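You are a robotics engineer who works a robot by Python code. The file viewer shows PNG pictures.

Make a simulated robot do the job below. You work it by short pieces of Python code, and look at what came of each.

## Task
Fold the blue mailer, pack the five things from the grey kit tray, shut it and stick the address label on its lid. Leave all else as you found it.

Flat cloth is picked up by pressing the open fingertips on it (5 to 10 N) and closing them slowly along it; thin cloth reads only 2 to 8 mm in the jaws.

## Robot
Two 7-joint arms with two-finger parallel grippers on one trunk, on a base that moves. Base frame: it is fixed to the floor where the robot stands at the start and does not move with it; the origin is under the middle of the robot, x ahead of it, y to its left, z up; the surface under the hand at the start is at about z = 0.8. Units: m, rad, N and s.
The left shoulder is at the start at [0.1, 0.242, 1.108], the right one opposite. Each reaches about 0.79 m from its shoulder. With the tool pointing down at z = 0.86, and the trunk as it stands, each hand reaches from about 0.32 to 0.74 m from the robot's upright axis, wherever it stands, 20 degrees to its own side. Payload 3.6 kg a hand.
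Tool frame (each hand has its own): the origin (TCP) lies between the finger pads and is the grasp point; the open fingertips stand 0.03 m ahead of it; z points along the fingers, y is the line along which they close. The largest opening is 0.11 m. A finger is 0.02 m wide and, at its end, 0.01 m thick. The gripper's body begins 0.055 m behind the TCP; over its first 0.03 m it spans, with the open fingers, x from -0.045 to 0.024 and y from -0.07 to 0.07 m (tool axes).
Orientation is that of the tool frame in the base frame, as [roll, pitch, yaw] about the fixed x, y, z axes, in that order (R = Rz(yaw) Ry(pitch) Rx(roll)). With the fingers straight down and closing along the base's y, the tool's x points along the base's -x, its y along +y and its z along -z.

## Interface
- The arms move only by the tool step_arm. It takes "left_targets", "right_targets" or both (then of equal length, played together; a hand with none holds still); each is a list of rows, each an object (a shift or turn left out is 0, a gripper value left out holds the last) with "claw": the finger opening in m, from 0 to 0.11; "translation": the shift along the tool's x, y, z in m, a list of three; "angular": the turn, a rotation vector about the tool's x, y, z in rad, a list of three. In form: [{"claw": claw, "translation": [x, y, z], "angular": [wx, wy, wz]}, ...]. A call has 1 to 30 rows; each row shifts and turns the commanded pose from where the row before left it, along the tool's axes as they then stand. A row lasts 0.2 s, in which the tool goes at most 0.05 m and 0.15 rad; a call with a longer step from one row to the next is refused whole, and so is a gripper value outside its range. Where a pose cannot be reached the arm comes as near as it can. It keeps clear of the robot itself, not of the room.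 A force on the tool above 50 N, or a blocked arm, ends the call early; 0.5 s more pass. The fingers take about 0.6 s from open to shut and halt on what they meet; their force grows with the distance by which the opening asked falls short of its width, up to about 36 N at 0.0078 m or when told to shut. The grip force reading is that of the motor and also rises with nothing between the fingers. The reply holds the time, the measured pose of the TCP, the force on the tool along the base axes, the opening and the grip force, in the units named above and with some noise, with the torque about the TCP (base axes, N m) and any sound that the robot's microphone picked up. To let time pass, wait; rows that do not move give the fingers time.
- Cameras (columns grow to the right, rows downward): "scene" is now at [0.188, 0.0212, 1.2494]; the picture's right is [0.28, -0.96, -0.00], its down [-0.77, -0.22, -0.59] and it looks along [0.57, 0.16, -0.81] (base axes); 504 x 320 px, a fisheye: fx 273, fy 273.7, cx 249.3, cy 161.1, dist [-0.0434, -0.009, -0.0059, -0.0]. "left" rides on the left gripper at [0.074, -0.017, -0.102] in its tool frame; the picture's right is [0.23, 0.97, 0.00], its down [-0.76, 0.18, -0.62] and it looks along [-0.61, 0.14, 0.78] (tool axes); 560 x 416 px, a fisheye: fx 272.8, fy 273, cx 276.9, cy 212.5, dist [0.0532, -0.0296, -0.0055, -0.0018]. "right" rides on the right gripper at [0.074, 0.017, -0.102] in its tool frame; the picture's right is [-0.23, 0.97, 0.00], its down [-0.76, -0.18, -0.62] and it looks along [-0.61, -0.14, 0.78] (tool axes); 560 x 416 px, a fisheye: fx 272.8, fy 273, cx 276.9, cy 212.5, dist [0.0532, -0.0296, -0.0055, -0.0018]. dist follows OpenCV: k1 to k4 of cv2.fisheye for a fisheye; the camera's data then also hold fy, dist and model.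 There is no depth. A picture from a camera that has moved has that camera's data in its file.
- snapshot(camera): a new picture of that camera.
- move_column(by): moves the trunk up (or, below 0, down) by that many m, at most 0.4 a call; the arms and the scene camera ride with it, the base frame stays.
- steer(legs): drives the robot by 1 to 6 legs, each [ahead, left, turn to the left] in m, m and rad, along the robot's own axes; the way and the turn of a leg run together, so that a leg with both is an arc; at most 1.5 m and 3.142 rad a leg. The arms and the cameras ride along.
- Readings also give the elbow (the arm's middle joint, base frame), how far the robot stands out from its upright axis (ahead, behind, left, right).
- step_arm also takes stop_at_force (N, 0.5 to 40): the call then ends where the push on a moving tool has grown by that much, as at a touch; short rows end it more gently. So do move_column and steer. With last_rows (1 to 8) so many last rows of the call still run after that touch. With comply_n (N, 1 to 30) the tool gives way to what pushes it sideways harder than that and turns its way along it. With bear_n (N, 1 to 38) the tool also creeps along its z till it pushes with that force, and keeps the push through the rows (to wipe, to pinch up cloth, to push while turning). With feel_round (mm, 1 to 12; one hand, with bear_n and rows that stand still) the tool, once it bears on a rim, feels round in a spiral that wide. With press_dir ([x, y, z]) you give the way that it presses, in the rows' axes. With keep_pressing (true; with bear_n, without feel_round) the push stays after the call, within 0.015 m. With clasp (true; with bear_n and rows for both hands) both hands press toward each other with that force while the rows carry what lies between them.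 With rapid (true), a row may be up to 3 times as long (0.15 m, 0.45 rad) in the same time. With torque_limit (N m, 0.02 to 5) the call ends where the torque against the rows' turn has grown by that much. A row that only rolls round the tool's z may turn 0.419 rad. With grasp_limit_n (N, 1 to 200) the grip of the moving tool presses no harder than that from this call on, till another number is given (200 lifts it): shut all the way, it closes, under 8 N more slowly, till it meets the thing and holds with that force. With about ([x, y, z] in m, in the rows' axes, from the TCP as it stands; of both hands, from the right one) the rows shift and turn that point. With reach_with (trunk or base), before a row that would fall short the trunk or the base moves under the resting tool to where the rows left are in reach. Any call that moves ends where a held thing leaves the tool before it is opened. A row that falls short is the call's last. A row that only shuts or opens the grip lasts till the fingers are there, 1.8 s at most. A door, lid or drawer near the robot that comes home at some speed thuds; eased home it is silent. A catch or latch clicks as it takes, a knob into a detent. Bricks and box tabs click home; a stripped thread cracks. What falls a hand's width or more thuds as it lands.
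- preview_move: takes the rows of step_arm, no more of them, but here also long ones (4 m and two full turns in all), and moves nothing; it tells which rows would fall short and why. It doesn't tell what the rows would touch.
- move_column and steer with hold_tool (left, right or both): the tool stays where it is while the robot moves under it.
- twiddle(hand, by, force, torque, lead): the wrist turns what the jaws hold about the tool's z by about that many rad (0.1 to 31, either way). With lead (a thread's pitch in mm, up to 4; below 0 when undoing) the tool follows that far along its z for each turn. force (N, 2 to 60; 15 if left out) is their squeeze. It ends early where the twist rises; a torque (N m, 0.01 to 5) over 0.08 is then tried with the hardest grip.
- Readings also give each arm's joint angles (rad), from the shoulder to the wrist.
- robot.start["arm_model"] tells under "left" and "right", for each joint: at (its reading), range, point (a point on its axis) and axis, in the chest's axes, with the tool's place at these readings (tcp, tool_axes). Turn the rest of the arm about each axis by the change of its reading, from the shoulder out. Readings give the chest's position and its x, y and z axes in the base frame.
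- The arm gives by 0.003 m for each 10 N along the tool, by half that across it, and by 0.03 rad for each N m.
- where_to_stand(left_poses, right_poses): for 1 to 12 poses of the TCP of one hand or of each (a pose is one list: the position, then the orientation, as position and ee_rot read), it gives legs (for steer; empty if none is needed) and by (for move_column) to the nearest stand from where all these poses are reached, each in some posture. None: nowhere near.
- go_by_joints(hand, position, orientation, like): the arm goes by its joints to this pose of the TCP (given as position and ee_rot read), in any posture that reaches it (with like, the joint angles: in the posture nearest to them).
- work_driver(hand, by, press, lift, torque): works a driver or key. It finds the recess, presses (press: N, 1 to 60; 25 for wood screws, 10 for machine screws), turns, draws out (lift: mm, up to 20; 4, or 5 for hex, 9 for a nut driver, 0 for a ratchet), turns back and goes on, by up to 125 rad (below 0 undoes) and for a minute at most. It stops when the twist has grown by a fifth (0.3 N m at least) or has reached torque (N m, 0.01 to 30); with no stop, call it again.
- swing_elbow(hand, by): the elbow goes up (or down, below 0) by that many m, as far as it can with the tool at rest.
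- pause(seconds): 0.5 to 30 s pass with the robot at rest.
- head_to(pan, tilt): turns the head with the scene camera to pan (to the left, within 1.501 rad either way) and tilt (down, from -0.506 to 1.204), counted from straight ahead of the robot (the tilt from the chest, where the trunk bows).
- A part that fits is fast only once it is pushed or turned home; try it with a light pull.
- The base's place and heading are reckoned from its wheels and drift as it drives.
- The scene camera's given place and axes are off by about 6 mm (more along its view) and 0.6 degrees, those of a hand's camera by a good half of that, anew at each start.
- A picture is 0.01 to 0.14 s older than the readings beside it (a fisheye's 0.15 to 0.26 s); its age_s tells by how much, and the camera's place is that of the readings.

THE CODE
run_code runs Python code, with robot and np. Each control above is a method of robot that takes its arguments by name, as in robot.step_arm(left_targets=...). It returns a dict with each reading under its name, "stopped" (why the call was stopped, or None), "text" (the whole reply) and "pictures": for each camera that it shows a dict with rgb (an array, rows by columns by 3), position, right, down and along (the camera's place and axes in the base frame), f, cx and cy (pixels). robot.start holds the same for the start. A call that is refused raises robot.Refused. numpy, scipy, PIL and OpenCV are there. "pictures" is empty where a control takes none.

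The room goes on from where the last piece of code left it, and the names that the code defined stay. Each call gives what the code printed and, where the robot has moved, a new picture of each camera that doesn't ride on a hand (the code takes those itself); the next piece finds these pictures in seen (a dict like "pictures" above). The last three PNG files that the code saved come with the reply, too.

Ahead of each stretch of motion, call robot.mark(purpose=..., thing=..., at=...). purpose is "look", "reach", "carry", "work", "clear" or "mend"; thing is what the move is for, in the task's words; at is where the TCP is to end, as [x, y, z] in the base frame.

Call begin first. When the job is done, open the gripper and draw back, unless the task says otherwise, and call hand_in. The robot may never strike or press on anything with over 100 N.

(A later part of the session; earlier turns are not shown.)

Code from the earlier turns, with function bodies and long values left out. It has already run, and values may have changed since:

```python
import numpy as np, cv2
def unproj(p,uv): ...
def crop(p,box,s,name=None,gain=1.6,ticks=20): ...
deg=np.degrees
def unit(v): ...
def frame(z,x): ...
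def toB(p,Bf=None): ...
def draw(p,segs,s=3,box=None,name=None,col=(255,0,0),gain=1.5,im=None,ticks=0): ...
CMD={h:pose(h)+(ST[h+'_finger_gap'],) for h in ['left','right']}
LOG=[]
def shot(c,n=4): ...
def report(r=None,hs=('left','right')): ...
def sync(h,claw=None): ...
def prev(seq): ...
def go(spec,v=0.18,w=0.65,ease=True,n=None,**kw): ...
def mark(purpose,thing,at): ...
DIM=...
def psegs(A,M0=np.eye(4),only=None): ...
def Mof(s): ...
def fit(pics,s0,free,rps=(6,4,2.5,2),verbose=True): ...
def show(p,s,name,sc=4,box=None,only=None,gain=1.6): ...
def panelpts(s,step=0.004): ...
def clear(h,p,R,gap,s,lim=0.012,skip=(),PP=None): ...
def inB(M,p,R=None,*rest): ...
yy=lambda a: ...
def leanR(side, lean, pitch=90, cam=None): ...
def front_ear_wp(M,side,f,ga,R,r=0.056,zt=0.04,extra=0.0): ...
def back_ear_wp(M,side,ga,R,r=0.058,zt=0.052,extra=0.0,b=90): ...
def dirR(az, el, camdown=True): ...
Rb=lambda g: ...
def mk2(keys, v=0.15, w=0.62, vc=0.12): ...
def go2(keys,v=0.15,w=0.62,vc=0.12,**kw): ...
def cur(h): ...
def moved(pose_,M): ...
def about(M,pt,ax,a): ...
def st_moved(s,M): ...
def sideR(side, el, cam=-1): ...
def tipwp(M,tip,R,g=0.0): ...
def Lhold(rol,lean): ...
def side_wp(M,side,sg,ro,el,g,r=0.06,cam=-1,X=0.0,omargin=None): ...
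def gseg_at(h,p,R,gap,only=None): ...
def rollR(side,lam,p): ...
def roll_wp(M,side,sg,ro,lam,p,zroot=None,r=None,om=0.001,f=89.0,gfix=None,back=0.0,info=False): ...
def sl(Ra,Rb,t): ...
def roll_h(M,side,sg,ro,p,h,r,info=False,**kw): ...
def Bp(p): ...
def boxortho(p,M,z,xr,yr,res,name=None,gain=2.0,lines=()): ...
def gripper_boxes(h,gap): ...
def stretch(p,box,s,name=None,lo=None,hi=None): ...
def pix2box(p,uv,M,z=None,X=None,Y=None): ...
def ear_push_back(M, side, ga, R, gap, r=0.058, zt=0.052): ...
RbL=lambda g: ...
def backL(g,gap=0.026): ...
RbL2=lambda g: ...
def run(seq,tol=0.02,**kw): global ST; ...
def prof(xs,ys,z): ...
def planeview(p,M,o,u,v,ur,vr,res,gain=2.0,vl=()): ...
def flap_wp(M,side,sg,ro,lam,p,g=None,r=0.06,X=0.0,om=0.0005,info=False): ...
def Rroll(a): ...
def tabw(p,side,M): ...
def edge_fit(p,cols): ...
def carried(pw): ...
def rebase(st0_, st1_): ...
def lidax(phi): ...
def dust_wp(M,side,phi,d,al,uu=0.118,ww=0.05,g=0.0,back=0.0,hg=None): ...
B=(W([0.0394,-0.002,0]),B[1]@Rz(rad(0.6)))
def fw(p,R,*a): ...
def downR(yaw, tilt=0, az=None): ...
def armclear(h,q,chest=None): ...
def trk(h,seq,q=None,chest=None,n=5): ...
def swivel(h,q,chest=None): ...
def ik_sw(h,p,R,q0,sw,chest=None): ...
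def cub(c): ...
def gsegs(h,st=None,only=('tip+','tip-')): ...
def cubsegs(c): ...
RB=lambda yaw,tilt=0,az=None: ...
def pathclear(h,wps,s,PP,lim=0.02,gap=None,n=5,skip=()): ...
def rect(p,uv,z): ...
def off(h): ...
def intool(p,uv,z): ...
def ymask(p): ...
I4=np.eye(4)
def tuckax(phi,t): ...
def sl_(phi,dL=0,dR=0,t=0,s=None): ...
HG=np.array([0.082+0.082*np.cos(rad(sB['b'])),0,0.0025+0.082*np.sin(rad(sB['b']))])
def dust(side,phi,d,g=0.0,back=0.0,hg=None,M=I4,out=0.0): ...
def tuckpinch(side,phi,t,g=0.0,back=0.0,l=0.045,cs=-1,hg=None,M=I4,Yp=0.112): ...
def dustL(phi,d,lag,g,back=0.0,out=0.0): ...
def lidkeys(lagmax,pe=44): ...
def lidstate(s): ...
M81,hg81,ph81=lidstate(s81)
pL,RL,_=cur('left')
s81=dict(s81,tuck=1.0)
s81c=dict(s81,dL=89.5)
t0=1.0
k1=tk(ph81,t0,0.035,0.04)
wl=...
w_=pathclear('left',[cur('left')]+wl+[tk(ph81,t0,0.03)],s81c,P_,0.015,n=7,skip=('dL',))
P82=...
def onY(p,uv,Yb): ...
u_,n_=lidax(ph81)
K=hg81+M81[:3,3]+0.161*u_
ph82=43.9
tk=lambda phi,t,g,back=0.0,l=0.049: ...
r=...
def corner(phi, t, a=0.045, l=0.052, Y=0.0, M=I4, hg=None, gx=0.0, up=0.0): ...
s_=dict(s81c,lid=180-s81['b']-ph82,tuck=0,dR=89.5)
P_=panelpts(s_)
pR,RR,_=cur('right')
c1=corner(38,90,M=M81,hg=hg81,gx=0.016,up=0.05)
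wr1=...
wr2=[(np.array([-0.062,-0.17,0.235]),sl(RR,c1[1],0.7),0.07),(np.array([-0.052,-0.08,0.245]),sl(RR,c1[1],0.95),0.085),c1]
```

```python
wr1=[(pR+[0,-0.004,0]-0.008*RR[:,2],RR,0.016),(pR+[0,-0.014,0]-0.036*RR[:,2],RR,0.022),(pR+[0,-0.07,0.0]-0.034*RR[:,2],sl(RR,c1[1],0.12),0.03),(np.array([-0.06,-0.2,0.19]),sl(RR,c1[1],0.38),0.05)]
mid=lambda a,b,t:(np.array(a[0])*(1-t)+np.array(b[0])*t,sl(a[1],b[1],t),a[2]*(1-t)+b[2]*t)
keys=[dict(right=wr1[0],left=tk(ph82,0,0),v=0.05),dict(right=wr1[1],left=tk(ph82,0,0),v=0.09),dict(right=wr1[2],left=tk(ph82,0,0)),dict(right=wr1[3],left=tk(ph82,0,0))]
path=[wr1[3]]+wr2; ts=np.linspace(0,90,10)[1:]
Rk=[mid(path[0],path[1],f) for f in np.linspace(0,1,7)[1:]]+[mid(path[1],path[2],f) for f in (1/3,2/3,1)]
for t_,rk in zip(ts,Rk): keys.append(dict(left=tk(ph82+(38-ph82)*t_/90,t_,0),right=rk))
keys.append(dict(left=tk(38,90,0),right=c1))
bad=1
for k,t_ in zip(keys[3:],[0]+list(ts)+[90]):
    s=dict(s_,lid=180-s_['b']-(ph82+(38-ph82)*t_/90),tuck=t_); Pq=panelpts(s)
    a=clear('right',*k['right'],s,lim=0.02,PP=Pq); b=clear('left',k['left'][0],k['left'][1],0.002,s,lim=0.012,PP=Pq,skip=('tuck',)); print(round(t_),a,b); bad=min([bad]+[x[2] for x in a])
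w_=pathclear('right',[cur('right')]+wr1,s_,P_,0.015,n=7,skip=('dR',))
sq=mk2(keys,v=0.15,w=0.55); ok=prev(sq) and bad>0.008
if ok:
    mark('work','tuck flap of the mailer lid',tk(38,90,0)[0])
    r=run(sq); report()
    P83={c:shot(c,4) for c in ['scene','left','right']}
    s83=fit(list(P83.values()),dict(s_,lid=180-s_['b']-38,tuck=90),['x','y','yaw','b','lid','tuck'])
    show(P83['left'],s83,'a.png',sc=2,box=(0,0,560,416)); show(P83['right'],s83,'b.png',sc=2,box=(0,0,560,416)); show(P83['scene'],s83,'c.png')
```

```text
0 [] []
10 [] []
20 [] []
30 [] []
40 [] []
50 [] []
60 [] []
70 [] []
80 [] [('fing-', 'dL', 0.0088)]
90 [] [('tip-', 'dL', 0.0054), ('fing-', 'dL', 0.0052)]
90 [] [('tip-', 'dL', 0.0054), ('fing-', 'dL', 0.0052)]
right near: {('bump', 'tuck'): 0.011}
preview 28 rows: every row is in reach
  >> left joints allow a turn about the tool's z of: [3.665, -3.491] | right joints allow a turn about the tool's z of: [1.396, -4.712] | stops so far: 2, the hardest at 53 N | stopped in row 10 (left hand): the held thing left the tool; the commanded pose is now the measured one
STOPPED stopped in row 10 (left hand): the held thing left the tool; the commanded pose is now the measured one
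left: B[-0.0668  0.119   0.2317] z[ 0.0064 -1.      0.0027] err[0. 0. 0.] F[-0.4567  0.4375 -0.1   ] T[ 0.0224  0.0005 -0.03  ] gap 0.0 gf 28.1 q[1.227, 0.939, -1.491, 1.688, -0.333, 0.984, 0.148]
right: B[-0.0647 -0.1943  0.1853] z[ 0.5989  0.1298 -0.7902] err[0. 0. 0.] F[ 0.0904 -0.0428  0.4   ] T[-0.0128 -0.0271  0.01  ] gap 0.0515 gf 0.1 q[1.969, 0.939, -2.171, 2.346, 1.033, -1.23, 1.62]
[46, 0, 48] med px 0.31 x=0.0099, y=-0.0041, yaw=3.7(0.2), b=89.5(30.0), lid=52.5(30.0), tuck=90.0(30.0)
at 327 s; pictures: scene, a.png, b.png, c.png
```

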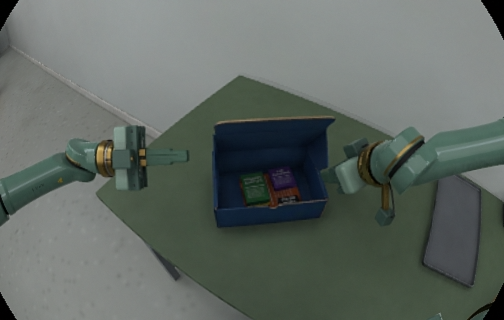

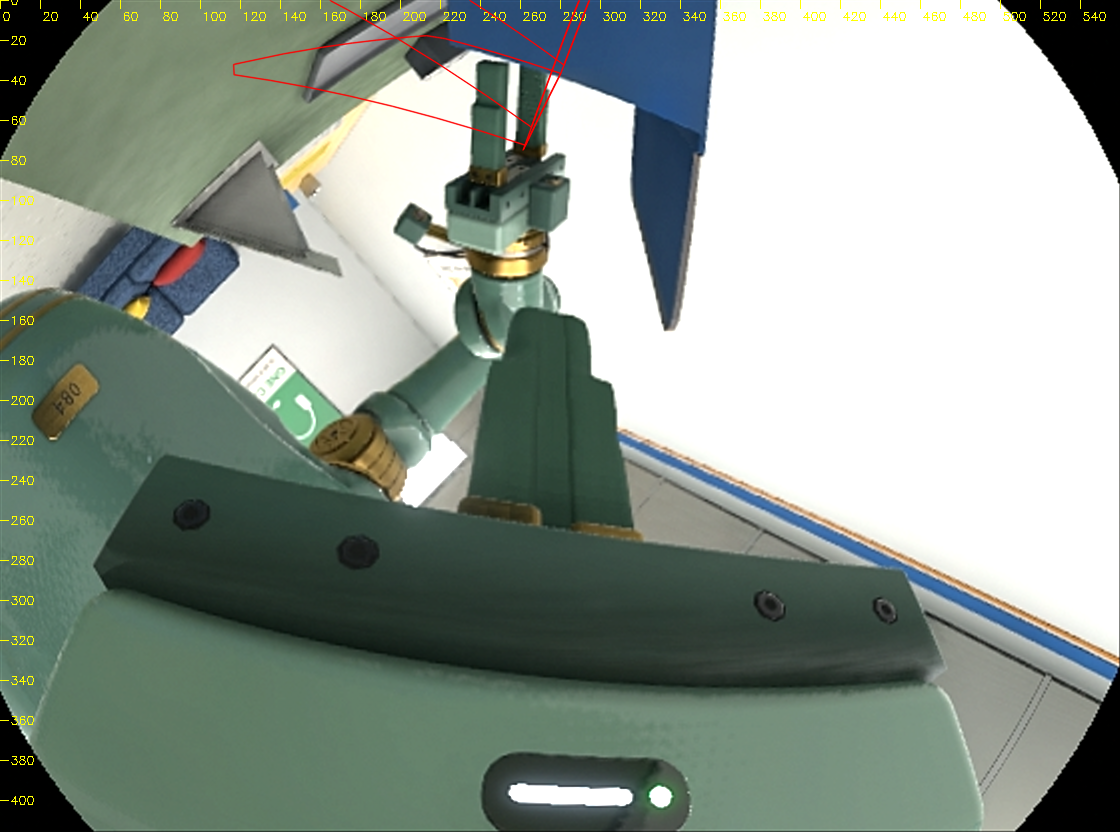

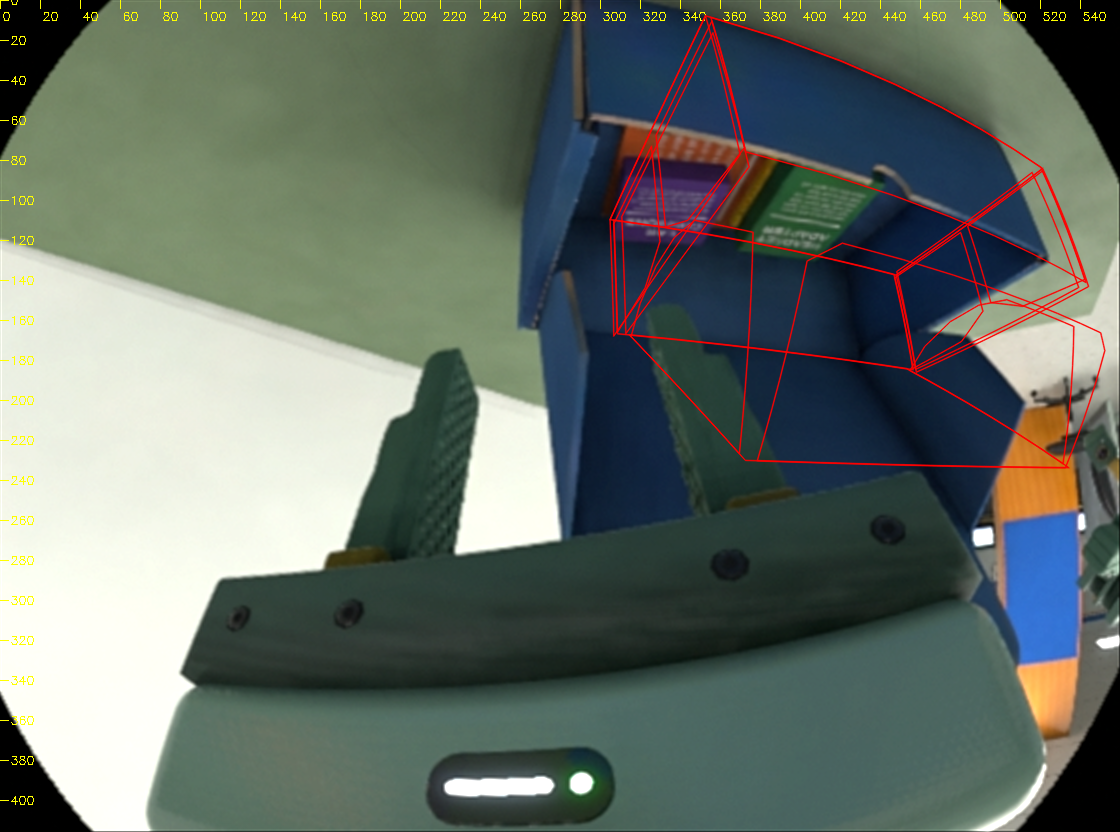

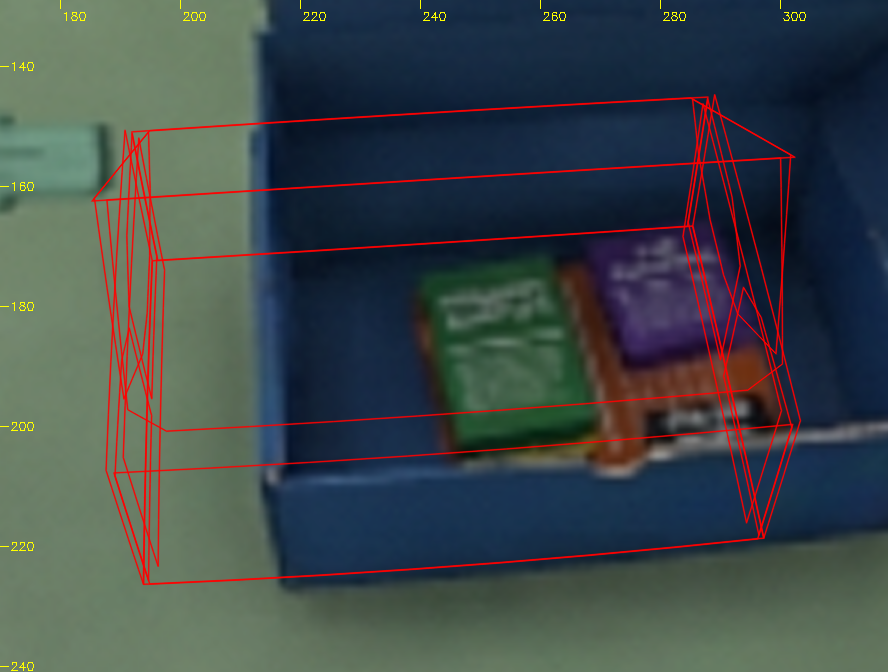

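```python
P83={c:shot(c,6) for c in ['scene','left','right']}
s=dict(s81,x=0.012,y=-0.062,yaw=3.5,b=88,lid=34,tuck=0,dL=88,dR=80)
s83=fit(list(P83.values()),s,['x','y','yaw','lid','dL','dR'],rps=(10,8,6,4,2.5,2))
s83=fit(list(P83.values()),s83,['x','y','yaw','b','lid','dL','dR','tuck'],rps=(3,2))
print(lidstate(s83)[1:])
show(P83['left'],s83,'a.png',sc=2,box=(0,0,560,416)); show(P83['right'],s83,'b.png',sc=2,box=(0,0,560,416),gain=2); show(P83['scene'],s83,'c.png',gain=2)
print(LOG[-1][-400:])
```

```text
[199, 40, 173] med px 0.76 x=0.0130, y=-0.0595, yaw=4.3(0.1), lid=36.8(0.1), dL=84.4(0.8), dR=87.5(1.1)
[197, 37, 167] med px 0.71 x=0.0131, y=-0.0596, yaw=4.2(0.2), b=89.1(0.4), lid=35.3(0.5), dL=84.1(0.8), dR=88.3(1.1), tuck=0.8(0.5)
(array([0.0834, 0.    , 0.0845]), 55.60740890088556)
, 0.443]
robot x, y, heading: [0.135, 0.3817, 0.473]
stands out: [0.529, 0.301, 0.544, 0.552]
chest position: [0.1789, 0.4007, 1.2105]
chest axes: [[0.8841, 0.4493, -0.1287], [-0.4531, 0.8915, -0.0001], [0.1147, 0.0584, 0.9917]]
head pan, tilt: [-0.052, 0.85]
stops so far: 2, the hardest at 53 N
stopped in row 10 (left hand): the held thing left the tool; the commanded pose is now the measured one
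at 327 s; pictures: a.png, b.png, c.png
```

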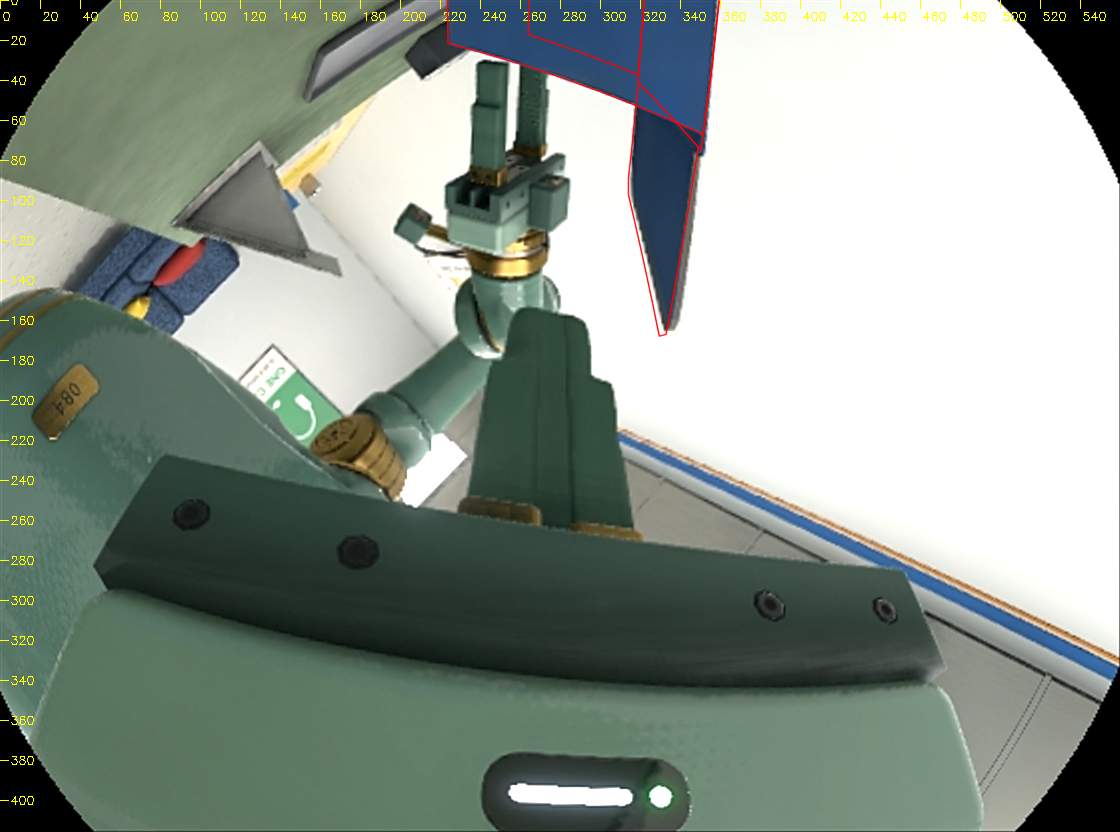

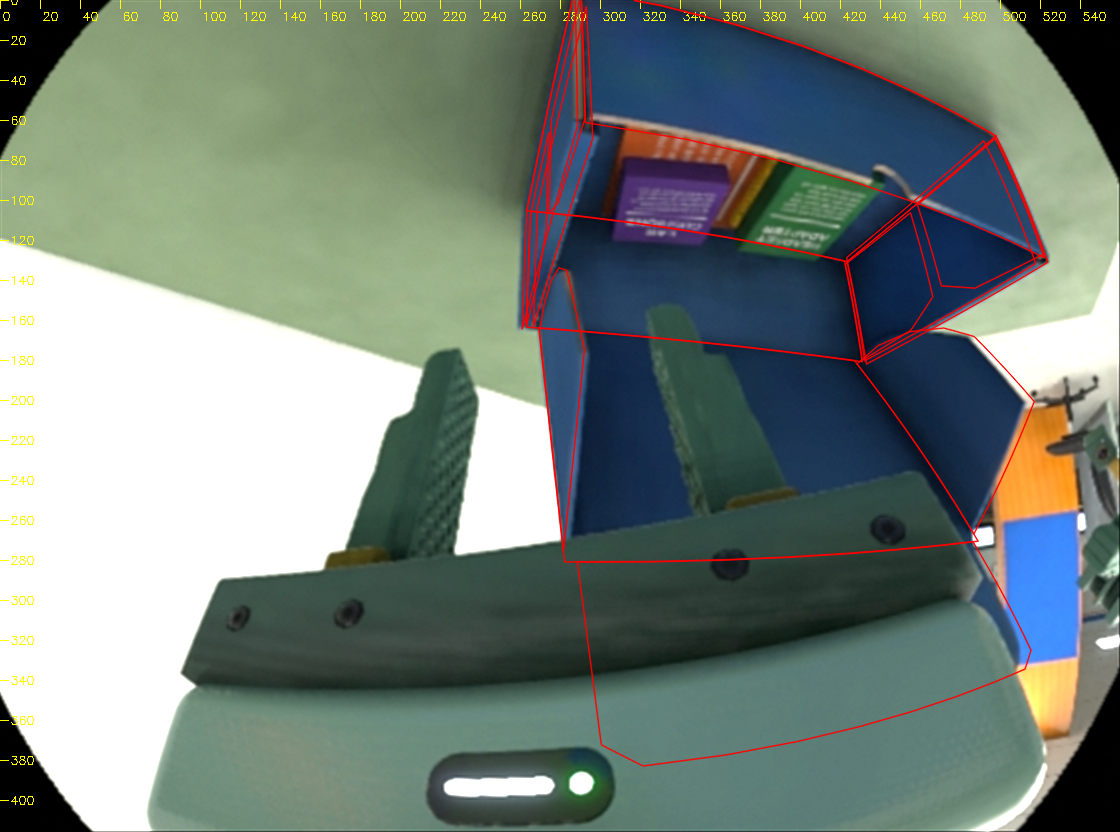

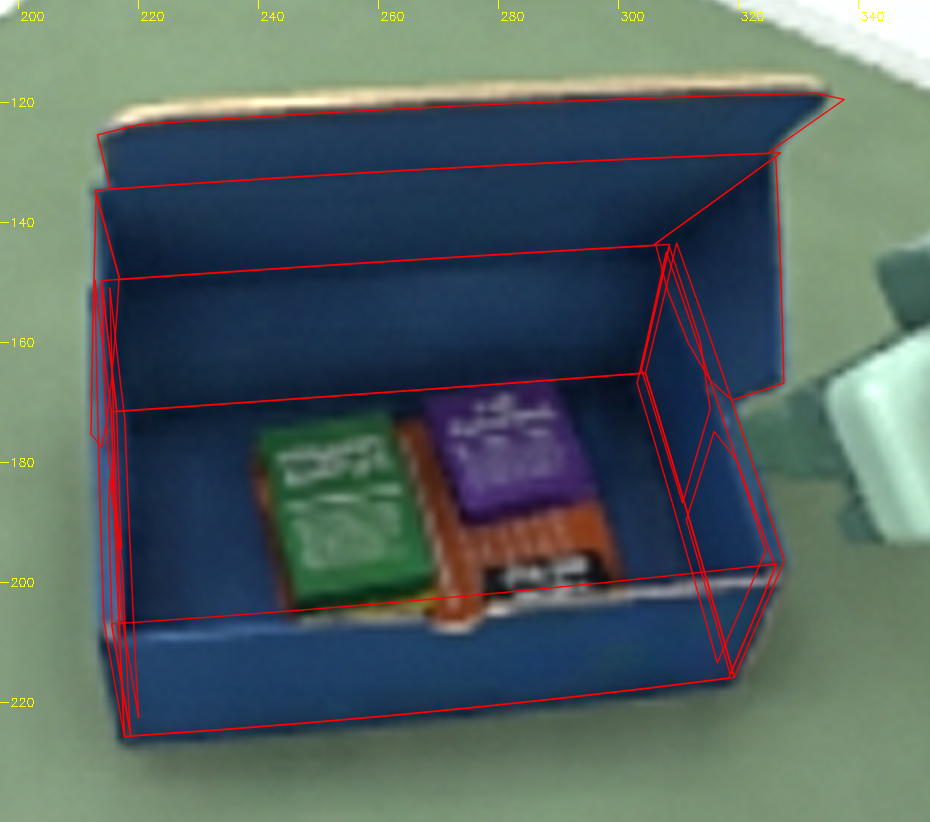

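```python
P83={c:shot(c,16) for c in ['scene','left','right']}
crop(P83['scene'],(200,115,240,215),11,'a.png',2.6,ticks=10); crop(P83['right'],(400,110,545,290),7,'b.png',3.5,ticks=10); crop(P83['right'],(245,50,315,200),8,'c.png',3.0,ticks=10)
```

```text
at 327 s; pictures: a.png, b.png, c.png
```

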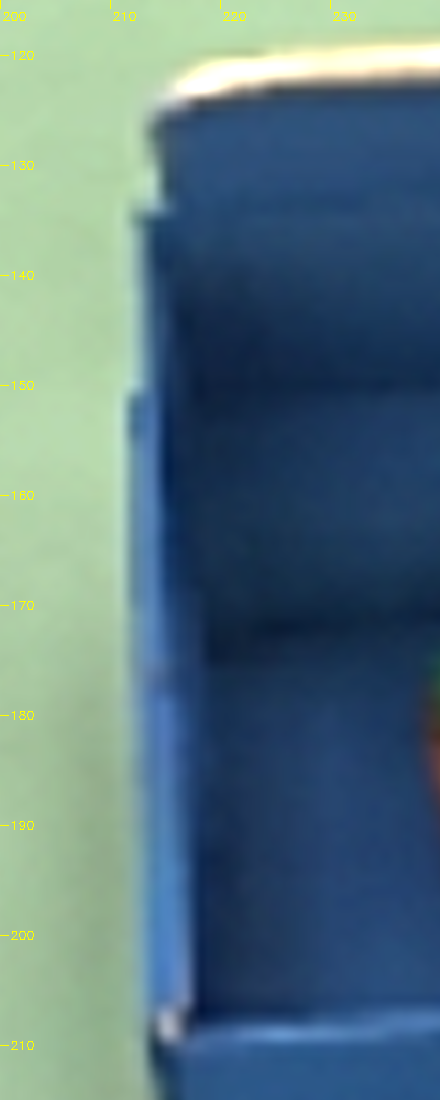

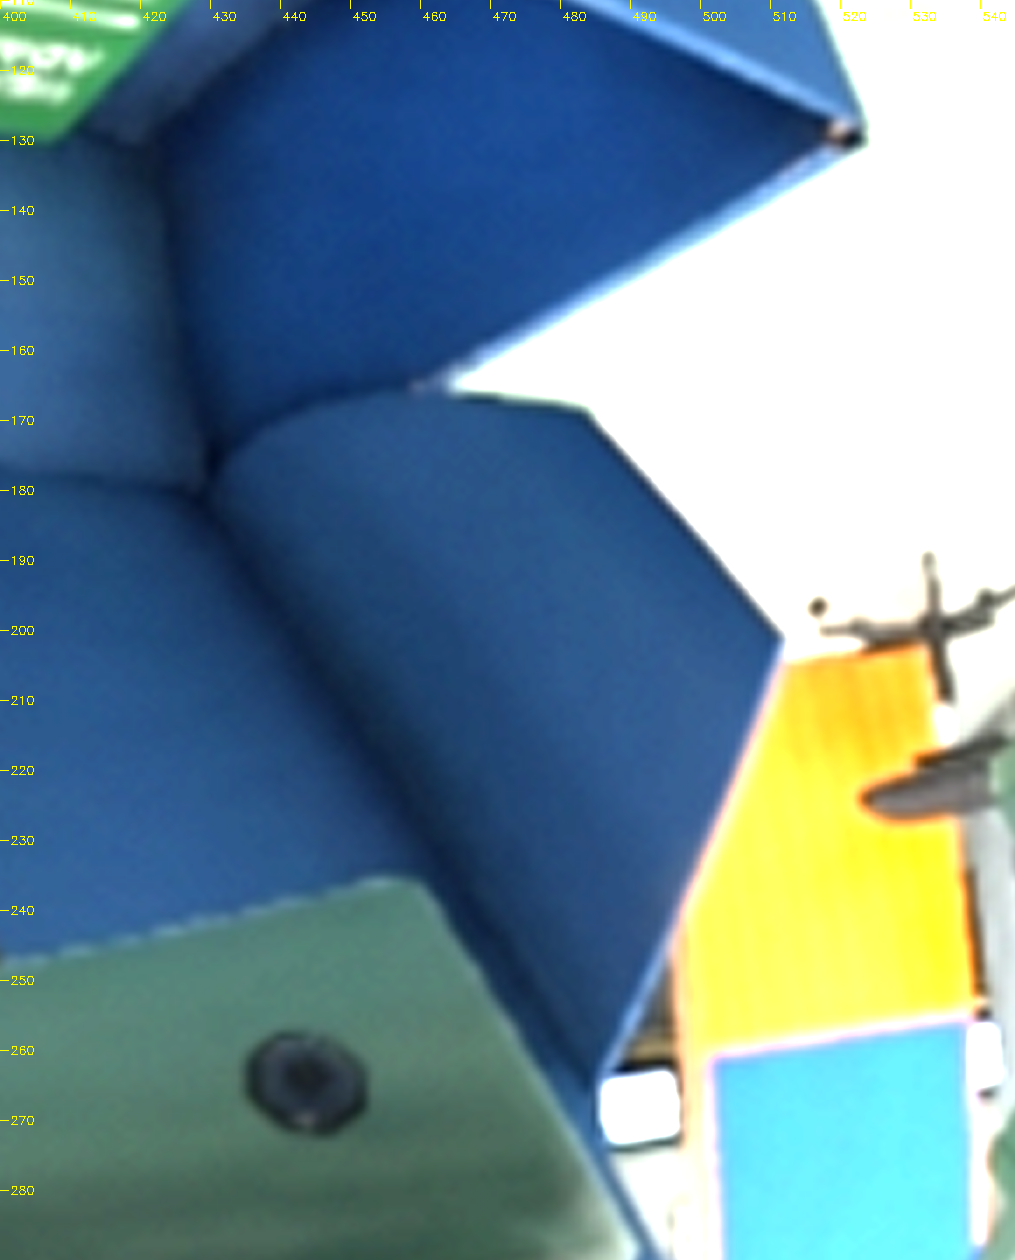

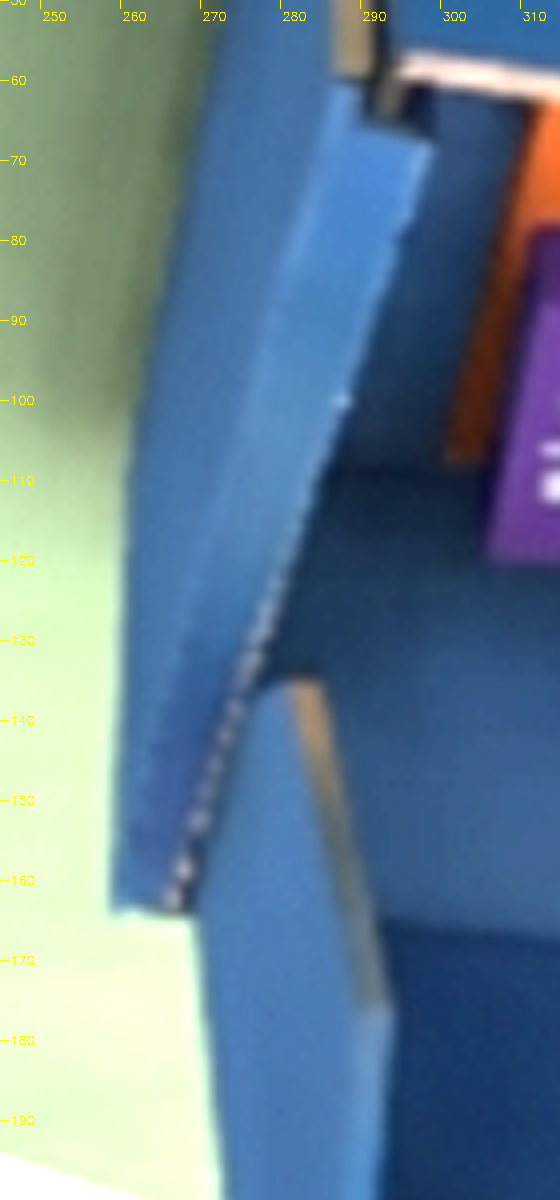

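```python
s83=fit(list(P83.values()),dict(s83,dL=88.7,dR=88.7),['x','y','yaw','b','lid','tuck'],rps=(3,2))
M83,hg83,ph83=lidstate(s83); print(hg83,ph83); P_=panelpts(s83)
sync('left',0.0); sync('right',0.0515)
print('now',clear('right',*cur('right'),s83,lim=0.03,PP=P_),clear('left',*cur('left'),s83,lim=0.04,PP=P_))
tk=lambda phi,t,g,back=0.0,l=0.049: tuckpinch(1,phi,t,g,back,l=l,cs=-1,hg=hg83,M=M83,Yp=0.117)
pR,RR,_=cur('right'); c1=corner(38,90,M=M83,hg=hg83,gx=0.016,up=0.05)
wr=[(pR-0.012*RR[:,2]+[0,-0.012,0],sl(RR,c1[1],0.05),0.0515),(pR+[-0.005,-0.05,0.025],sl(RR,c1[1],0.3),0.055),(np.array([-0.05,-0.262,0.235]),sl(RR,c1[1],0.62),0.07)]
w_=pathclear('right',[cur('right')]+wr,s83,P_,0.03,n=9); o=trk('right',wr+[c1],n=6)
k1=tk(ph83,0,0.036,0.036); pL,RL,_=cur('left')
wl=[(0.5*(pL+k1[0])+[0,0.006,0],sl(RL,k1[1],0.6),0.03),k1]; print(k1[0])
w2_=pathclear('left',[cur('left')]+wl,s83,P_,0.02,n=9)
print(clear('right',*wr[-1],dict(s83,lid=180-s83['b']-45,tuck=40),lim=0.04))
```

```text
[192, 34, 176] med px 0.76 x=0.0131, y=-0.0596, yaw=4.2(0.2), b=89.2(0.4), lid=35.1(0.5), tuck=1.1(0.6)
[0.0831 0.     0.0845] 55.72601794926439
now [('tip+', 'dR', 0.0267)] []
right near: {('tip+', 'dR'): 0.0267}
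   [ 2.03  1.01 -2.19  2.38  1.09 -1.2   1.48] err 0.0 elbow [0.582 0.053 1.252] d 0.279 sheet 0.294
   [ 2.18  1.12 -2.25  2.31  1.38 -1.1   0.84] err 0.0 elbow [0.56  0.019 1.264] d 0.297 sheet 0.276
   [ 2.26  1.06 -2.23  2.13  1.79 -1.19  0.21] err 0.0 elbow [0.562 0.031 1.284] d 0.343 sheet 0.292
   [ 2.13  0.35 -2.08  1.82  2.06 -1.3   0.14] err 0.0 elbow [0.593 0.247 1.322] d 0.414 sheet 0.365
[-0.0331  0.0904  0.258 ]
left near: {}
[]
at 327 s; pictures: none, as the robot has not moved
```

```python
mark('mend','tuck flap of the mailer lid',tk(ph83,0,0)[0])
r=go({'left':wl,'right':wr},v=0.12,w=0.55)
P84={c:shot(c,6) for c in ['scene','left','right']}
s84=fit(list(P84.values()),s83,['x','y','yaw','lid','tuck'],rps=(4,3,2))
draw(P84['left'],psegs(s83,Mof(s83),['lid','tuck','dL']),6,(190,0,350,210),'a.png',gain=2.2,ticks=10); show(P84['right'],s83,'b.png',sc=2,box=(0,0,560,416),gain=1.8)
```

```text
preview 9 rows: every row is in reach
  >> left joints allow a turn about the tool's z of: [4.014, -3.316] | right joints allow a turn about the tool's z of: [2.793, -3.142] | stops so far: 2, the hardest at 53 N
left: B[-0.0338  0.0922  0.2595] z[ 0.0762 -0.9971 -0.0024] err[-0.0007  0.0018  0.0015] F[-0.0335  1.5649  0.5   ] T[-0.0086 -0.0181  0.02  ] gap 0.0361 gf 0.0 q[1.335, 0.869, -1.518, 1.681, -0.251, 0.833, 0.445]
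right: B[-0.049  -0.2634  0.2328] z[ 0.3365  0.1333 -0.9322] err[ 0.001  -0.0014 -0.0022] F[ 0.2379 -0.6659  0.3   ] T[-0.0128 -0.0271  0.01  ] gap 0.0703 gf 0.1 q[2.185, 1.101, -2.121, 2.128, 1.805, -1.258, 0.201]
[190, 40, 165] med px 0.36 x=0.0105, y=-0.0597, yaw=4.2(0.1), lid=34.4(0.1), tuck=-1.0(0.4)
at 330 s; pictures: scene, a.png, b.png
```

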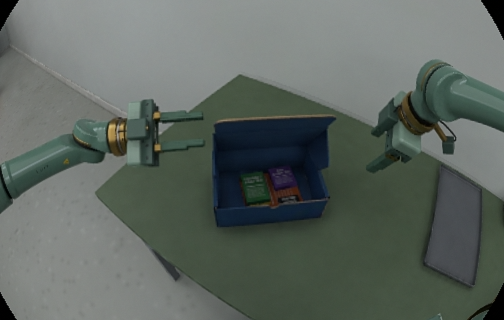

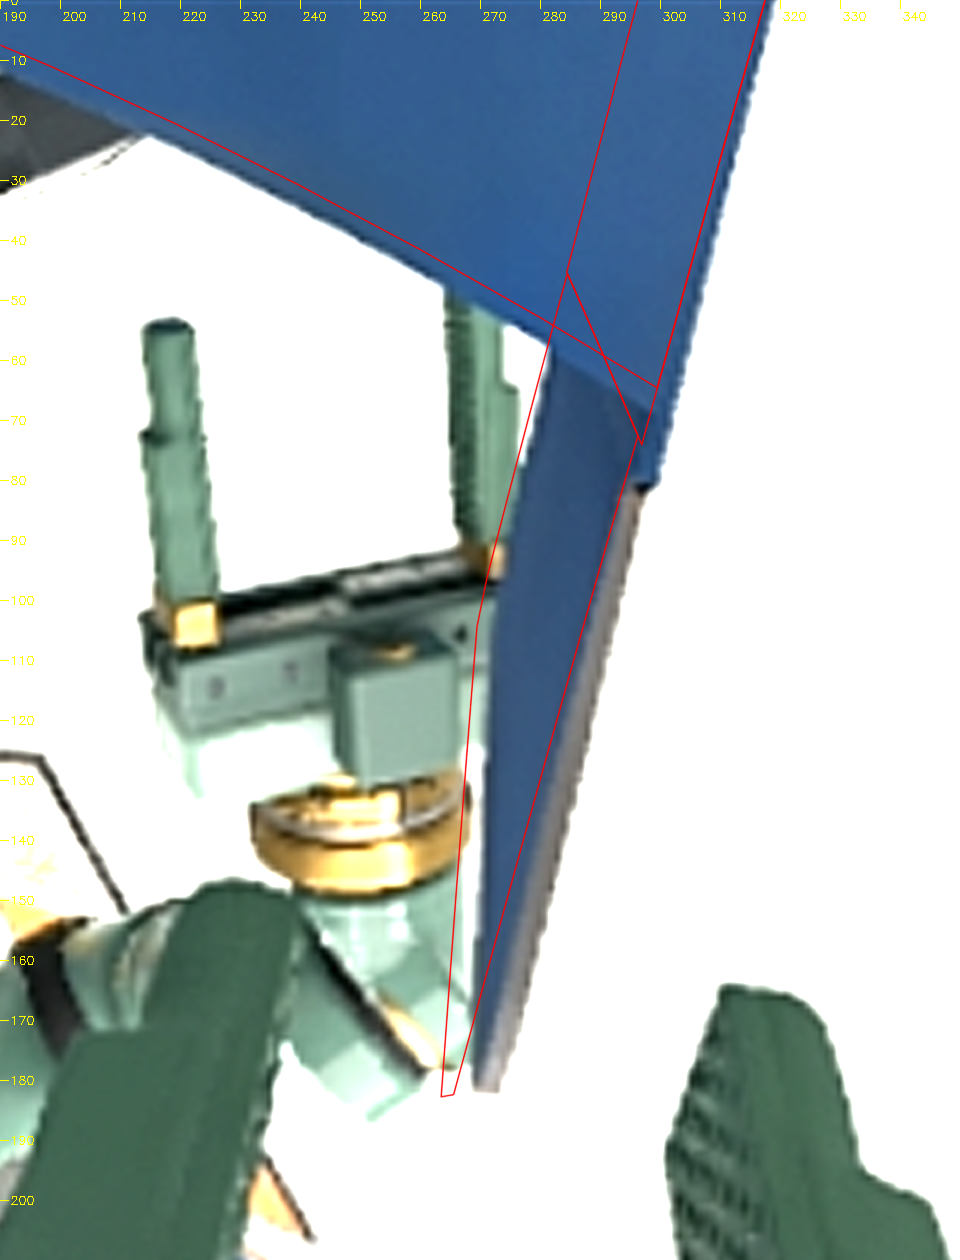

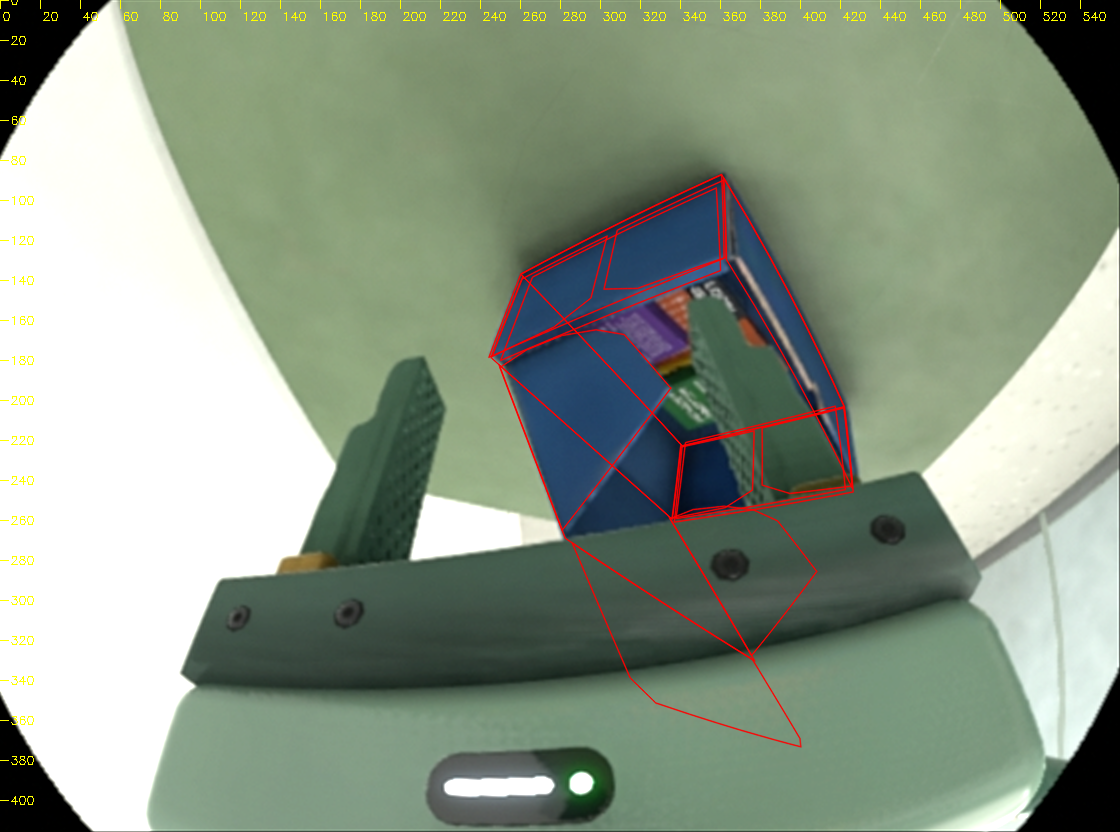

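```python
M84,hg84,ph84=lidstate(s84)
def onYbox(p,uv,M,Yb):
    d=unproj(p,uv)@B[1]@M[:3,:3]; o_=(toB(p['position'])-M[:3,3])@M[:3,:3]; return o_+d*((Yb-o_[1])/d[:,1])[:,None]
u_,n_=lidax(ph84); K=hg84+0.161*u_
for uv,Yb in [((298,80.5),0.1125),((271,180),0.107)]:
    P=onYbox(P84['left'],uv,M84,Yb)[0]; print(P,'u',round((P-K)@u_,4),'n',round((P-K)@n_,4))
tk=lambda phi,t,g,back=0.0,l=0.049: tuckpinch(1,phi,t,g,back,l=l,cs=-1,hg=hg84,M=M84,Yp=0.116)
r=go({'left':[tk(ph84,0,0.032,0.018),tk(ph84,0,0.02)]},v=0.08)
if not r['stopped'] and np.linalg.norm(r['left_wrist_force'])<3:
    r=run({'left':[CMD['left'][:2]+(0.0,)]},grasp_limit_n=25); report(hs=['left'])
    if r['left_finger_gap']>0.001:
        mark('work','tuck flap of the mailer lid',tk(38,90,0)[0])
        wl=[tk(p_,t_,0) for p_,t_ in [(53,2),(49.5,8),(46.5,18),(44,30),(42,42),(40.5,54),(39.2,66),(38.4,78),(38,90)]]
        r=go({'left':wl},v=0.07,w=0.45)
P85={c:shot(c,6) for c in ['scene','left','right']}
s85=fit(list(P85.values()),dict(s84,lid=180-s84['b']-38,tuck=90),['x','y','yaw','lid','tuck'],rps=(6,4,3,2)); print(lidstate(s85)[2])
show(P85['left'],s85,'a.png',sc=2,box=(0,0,560,416)); show(P85['right'],s85,'b.png',gain=1.8); show(P85['scene'],s85,'c.png')
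```

```text
[-0.0055  0.1125  0.2208] u 0.0016 n -0.0016
[-0.0412  0.107   0.2738] u 0.0655 n -0.0012
preview 3 rows: every row is in reach
  >> left joints allow a turn about the tool's z of: [4.014, -3.316] | stops so far: 2, the hardest at 53 N
left: B[-0.0318  0.0535  0.2576] z[ 0.0723 -0.9974  0.0038] err[-0.0009 -0.0001 -0.0018] F[-0.2664 -0.0952  0.    ] T[-0.0362  0.0171 -0.01  ] gap 0.0202 gf 0.0 q[1.33, 0.782, -1.515, 1.676, -0.227, 0.74, 0.487]
  >> left joints allow a turn about the tool's z of: [4.014, -3.316] | stops so far: 2, the hardest at 53 N
left: B[-0.0324  0.0548  0.2583] z[ 0.0722 -0.9974 -0.0023] err[-0.0015  0.0012 -0.0011] F[ 0.5518 -0.7039  1.7   ] T[ 0.0509 -0.0794  0.03  ] gap 0.0017 gf 36.2 q[1.337, 0.785, -1.52, 1.681, -0.23, 0.737, 0.492]
preview 22 rows: every row is in reach
  >> left joints allow a turn about the tool's z of: [1.745, -5.585] | stops so far: 2, the hardest at 53 N
left: B[-0.073   0.0522  0.1448] z[ 0.0721 -0.9974  0.0005] err[-0.0014  0.0016 -0.0002] F[0.5088 1.3081 0.9   ] T[-0.1874  0.1883  0.07  ] gap 0.0018 gf 22.6 q[0.77, 0.679, -1.072, 1.597, -0.764, 0.878, -1.34]
[229, 168, 189] med px 0.39 x=0.0136, y=-0.0589, yaw=4.2(0.1), lid=52.3(0.1), tuck=88.8(0.3)
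38.499160789266504
at 337 s; pictures: scene, a.png, b.png, c.png
```

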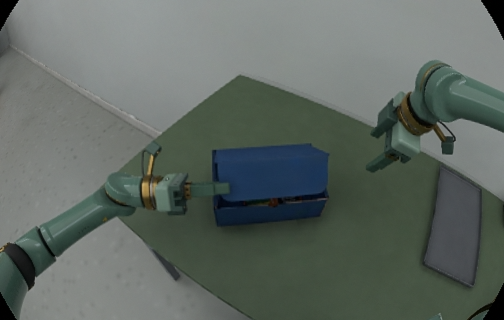

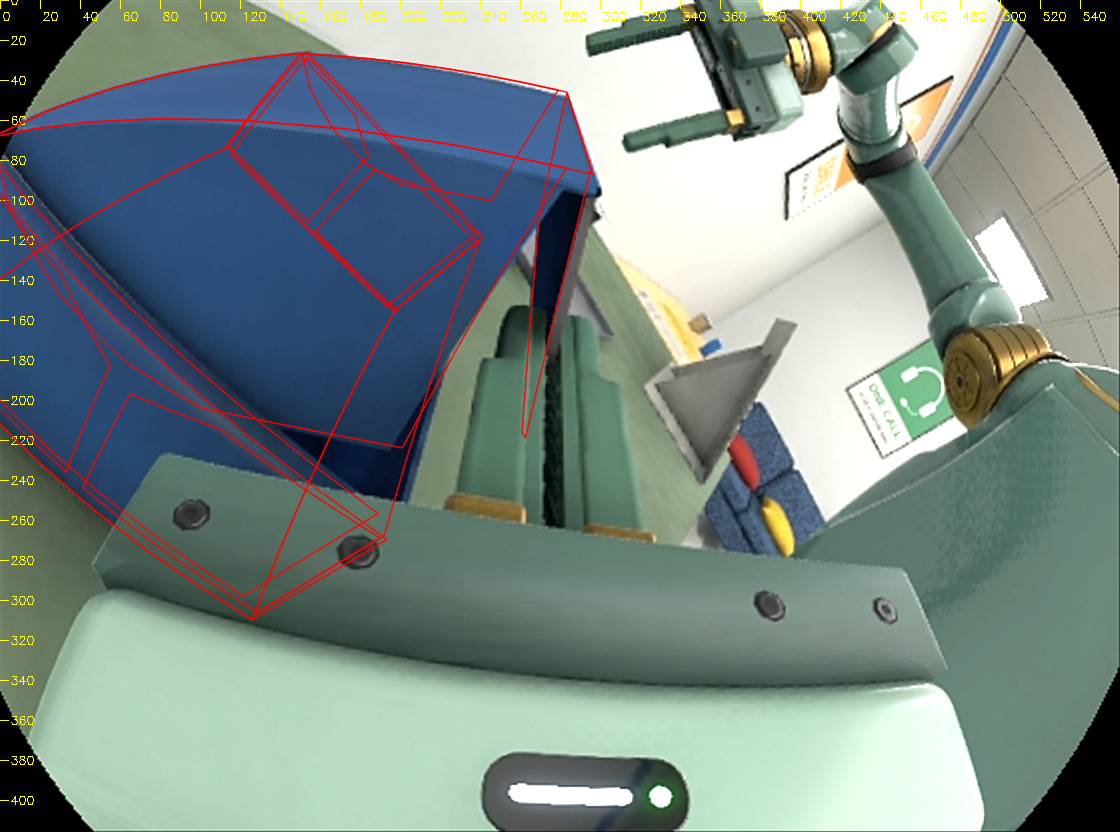

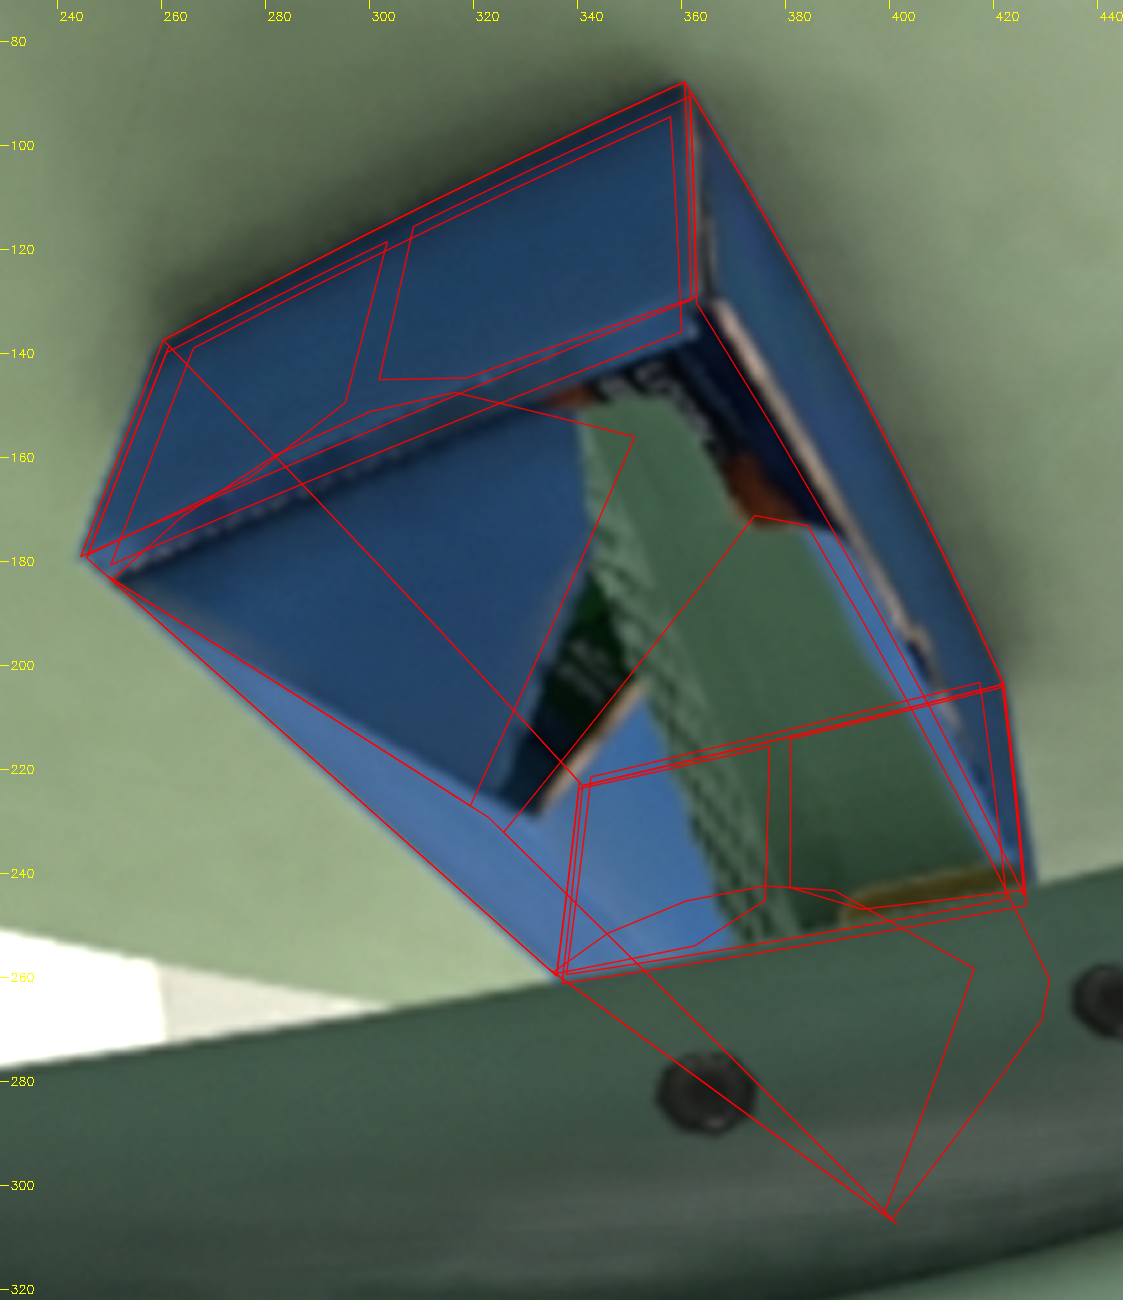

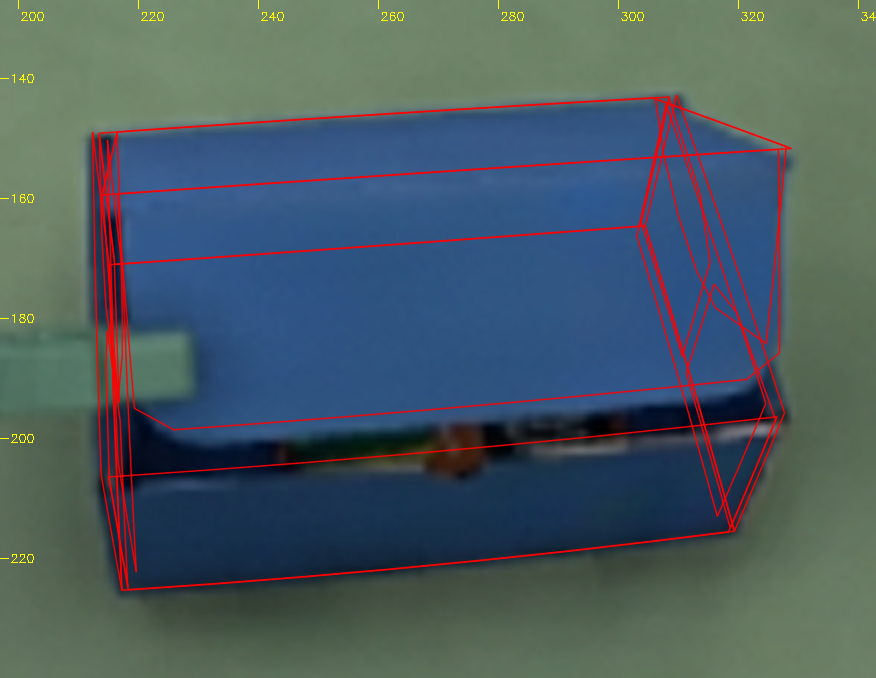

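```python
DIM['Ll']=0.163; DIM['Lt']=0.075
s85=fit(list(P85.values()),s85,['x','y','yaw','b','lid','tuck'],rps=(3,2)); M85,hg85,ph85=lidstate(s85); print(hg85,ph85)
def corner(phi,t,a=0.045,l=0.052,Y=0.0,M=I4,hg=None,gx=0.0,up=0.0):
    u,n=lidax(phi); av,m=tuckax(phi,t); K=hg+0.163*u
    P1=K-a*u-0.00115*n; P2=K+l*av+0.00115*m; y=unit(P2-P1); g=np.linalg.norm(P2-P1); z=np.array([-y[2],0,y[0]]); z*=-np.sign(z[2])
    return inB(M,(P1+P2)/2-(0.03+up)*z+[0,Y,0],frame(z,[0,-1,0]),g+gx)
c1=corner(ph85,s85['tuck'],M=M85,hg=hg85,gx=0.018,up=0.048); c2=corner(ph85,s85['tuck'],M=M85,hg=hg85,gx=0.018,up=0.008)
pR,RR,_=cur('right'); wr=[(np.array([-0.043,-0.16,0.243]),sl(RR,c1[1],0.7),0.082),(c1[0]+[0,-0.015,0.004],c1[1],c1[2]),(c1[0]*0.5+c2[0]*0.5,c1[1],c1[2],0.1),c2+(0.07,)]
P_=panelpts(s85); w_=pathclear('right',[cur('right')]+wr,s85,P_,0.02,n=7)
if min(list(w_.values())+[1])>0.005:
    mark('reach','mailer lid',c2[0]); r=go({'right':wr},v=0.15,w=0.55)
P86={c:shot(c,6) for c in ['scene','left','right']}
show(P86['left'],s85,'a.png',sc=2,box=(0,0,560,416)); show(P86['right'],s85,'b.png',sc=2,box=(0,0,560,416),gain=1.8)
```

```text
[232, 172, 194] med px 0.31 x=0.0134, y=-0.0590, yaw=4.3(0.1), b=88.8(0.2), lid=53.7(0.2), tuck=89.0(0.3)
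[0.0837 0.     0.0845] 37.532133729094475
right near: {('tip-', 'lid'): 0.0133, ('tip+', 'tuck'): 0.0132}
preview 10 rows: every row is in reach
  >> right joints allow a turn about the tool's z of: [3.142, -3.316] | stops so far: 2, the hardest at 53 N
right: B[-0.0378 -0.0637  0.1873] z[ 0.1876  0.0185 -0.9821] err[-0.0002 -0.0009 -0.0005] F[ 0.4423  0.2331 -0.3   ] T[0.0038 0.0314 0.    ] gap 0.0895 gf 0.0 q[1.995, 0.36, -2.037, 1.794, 1.948, -1.321, 0.162]
at 339 s; pictures: scene, a.png, b.png
```

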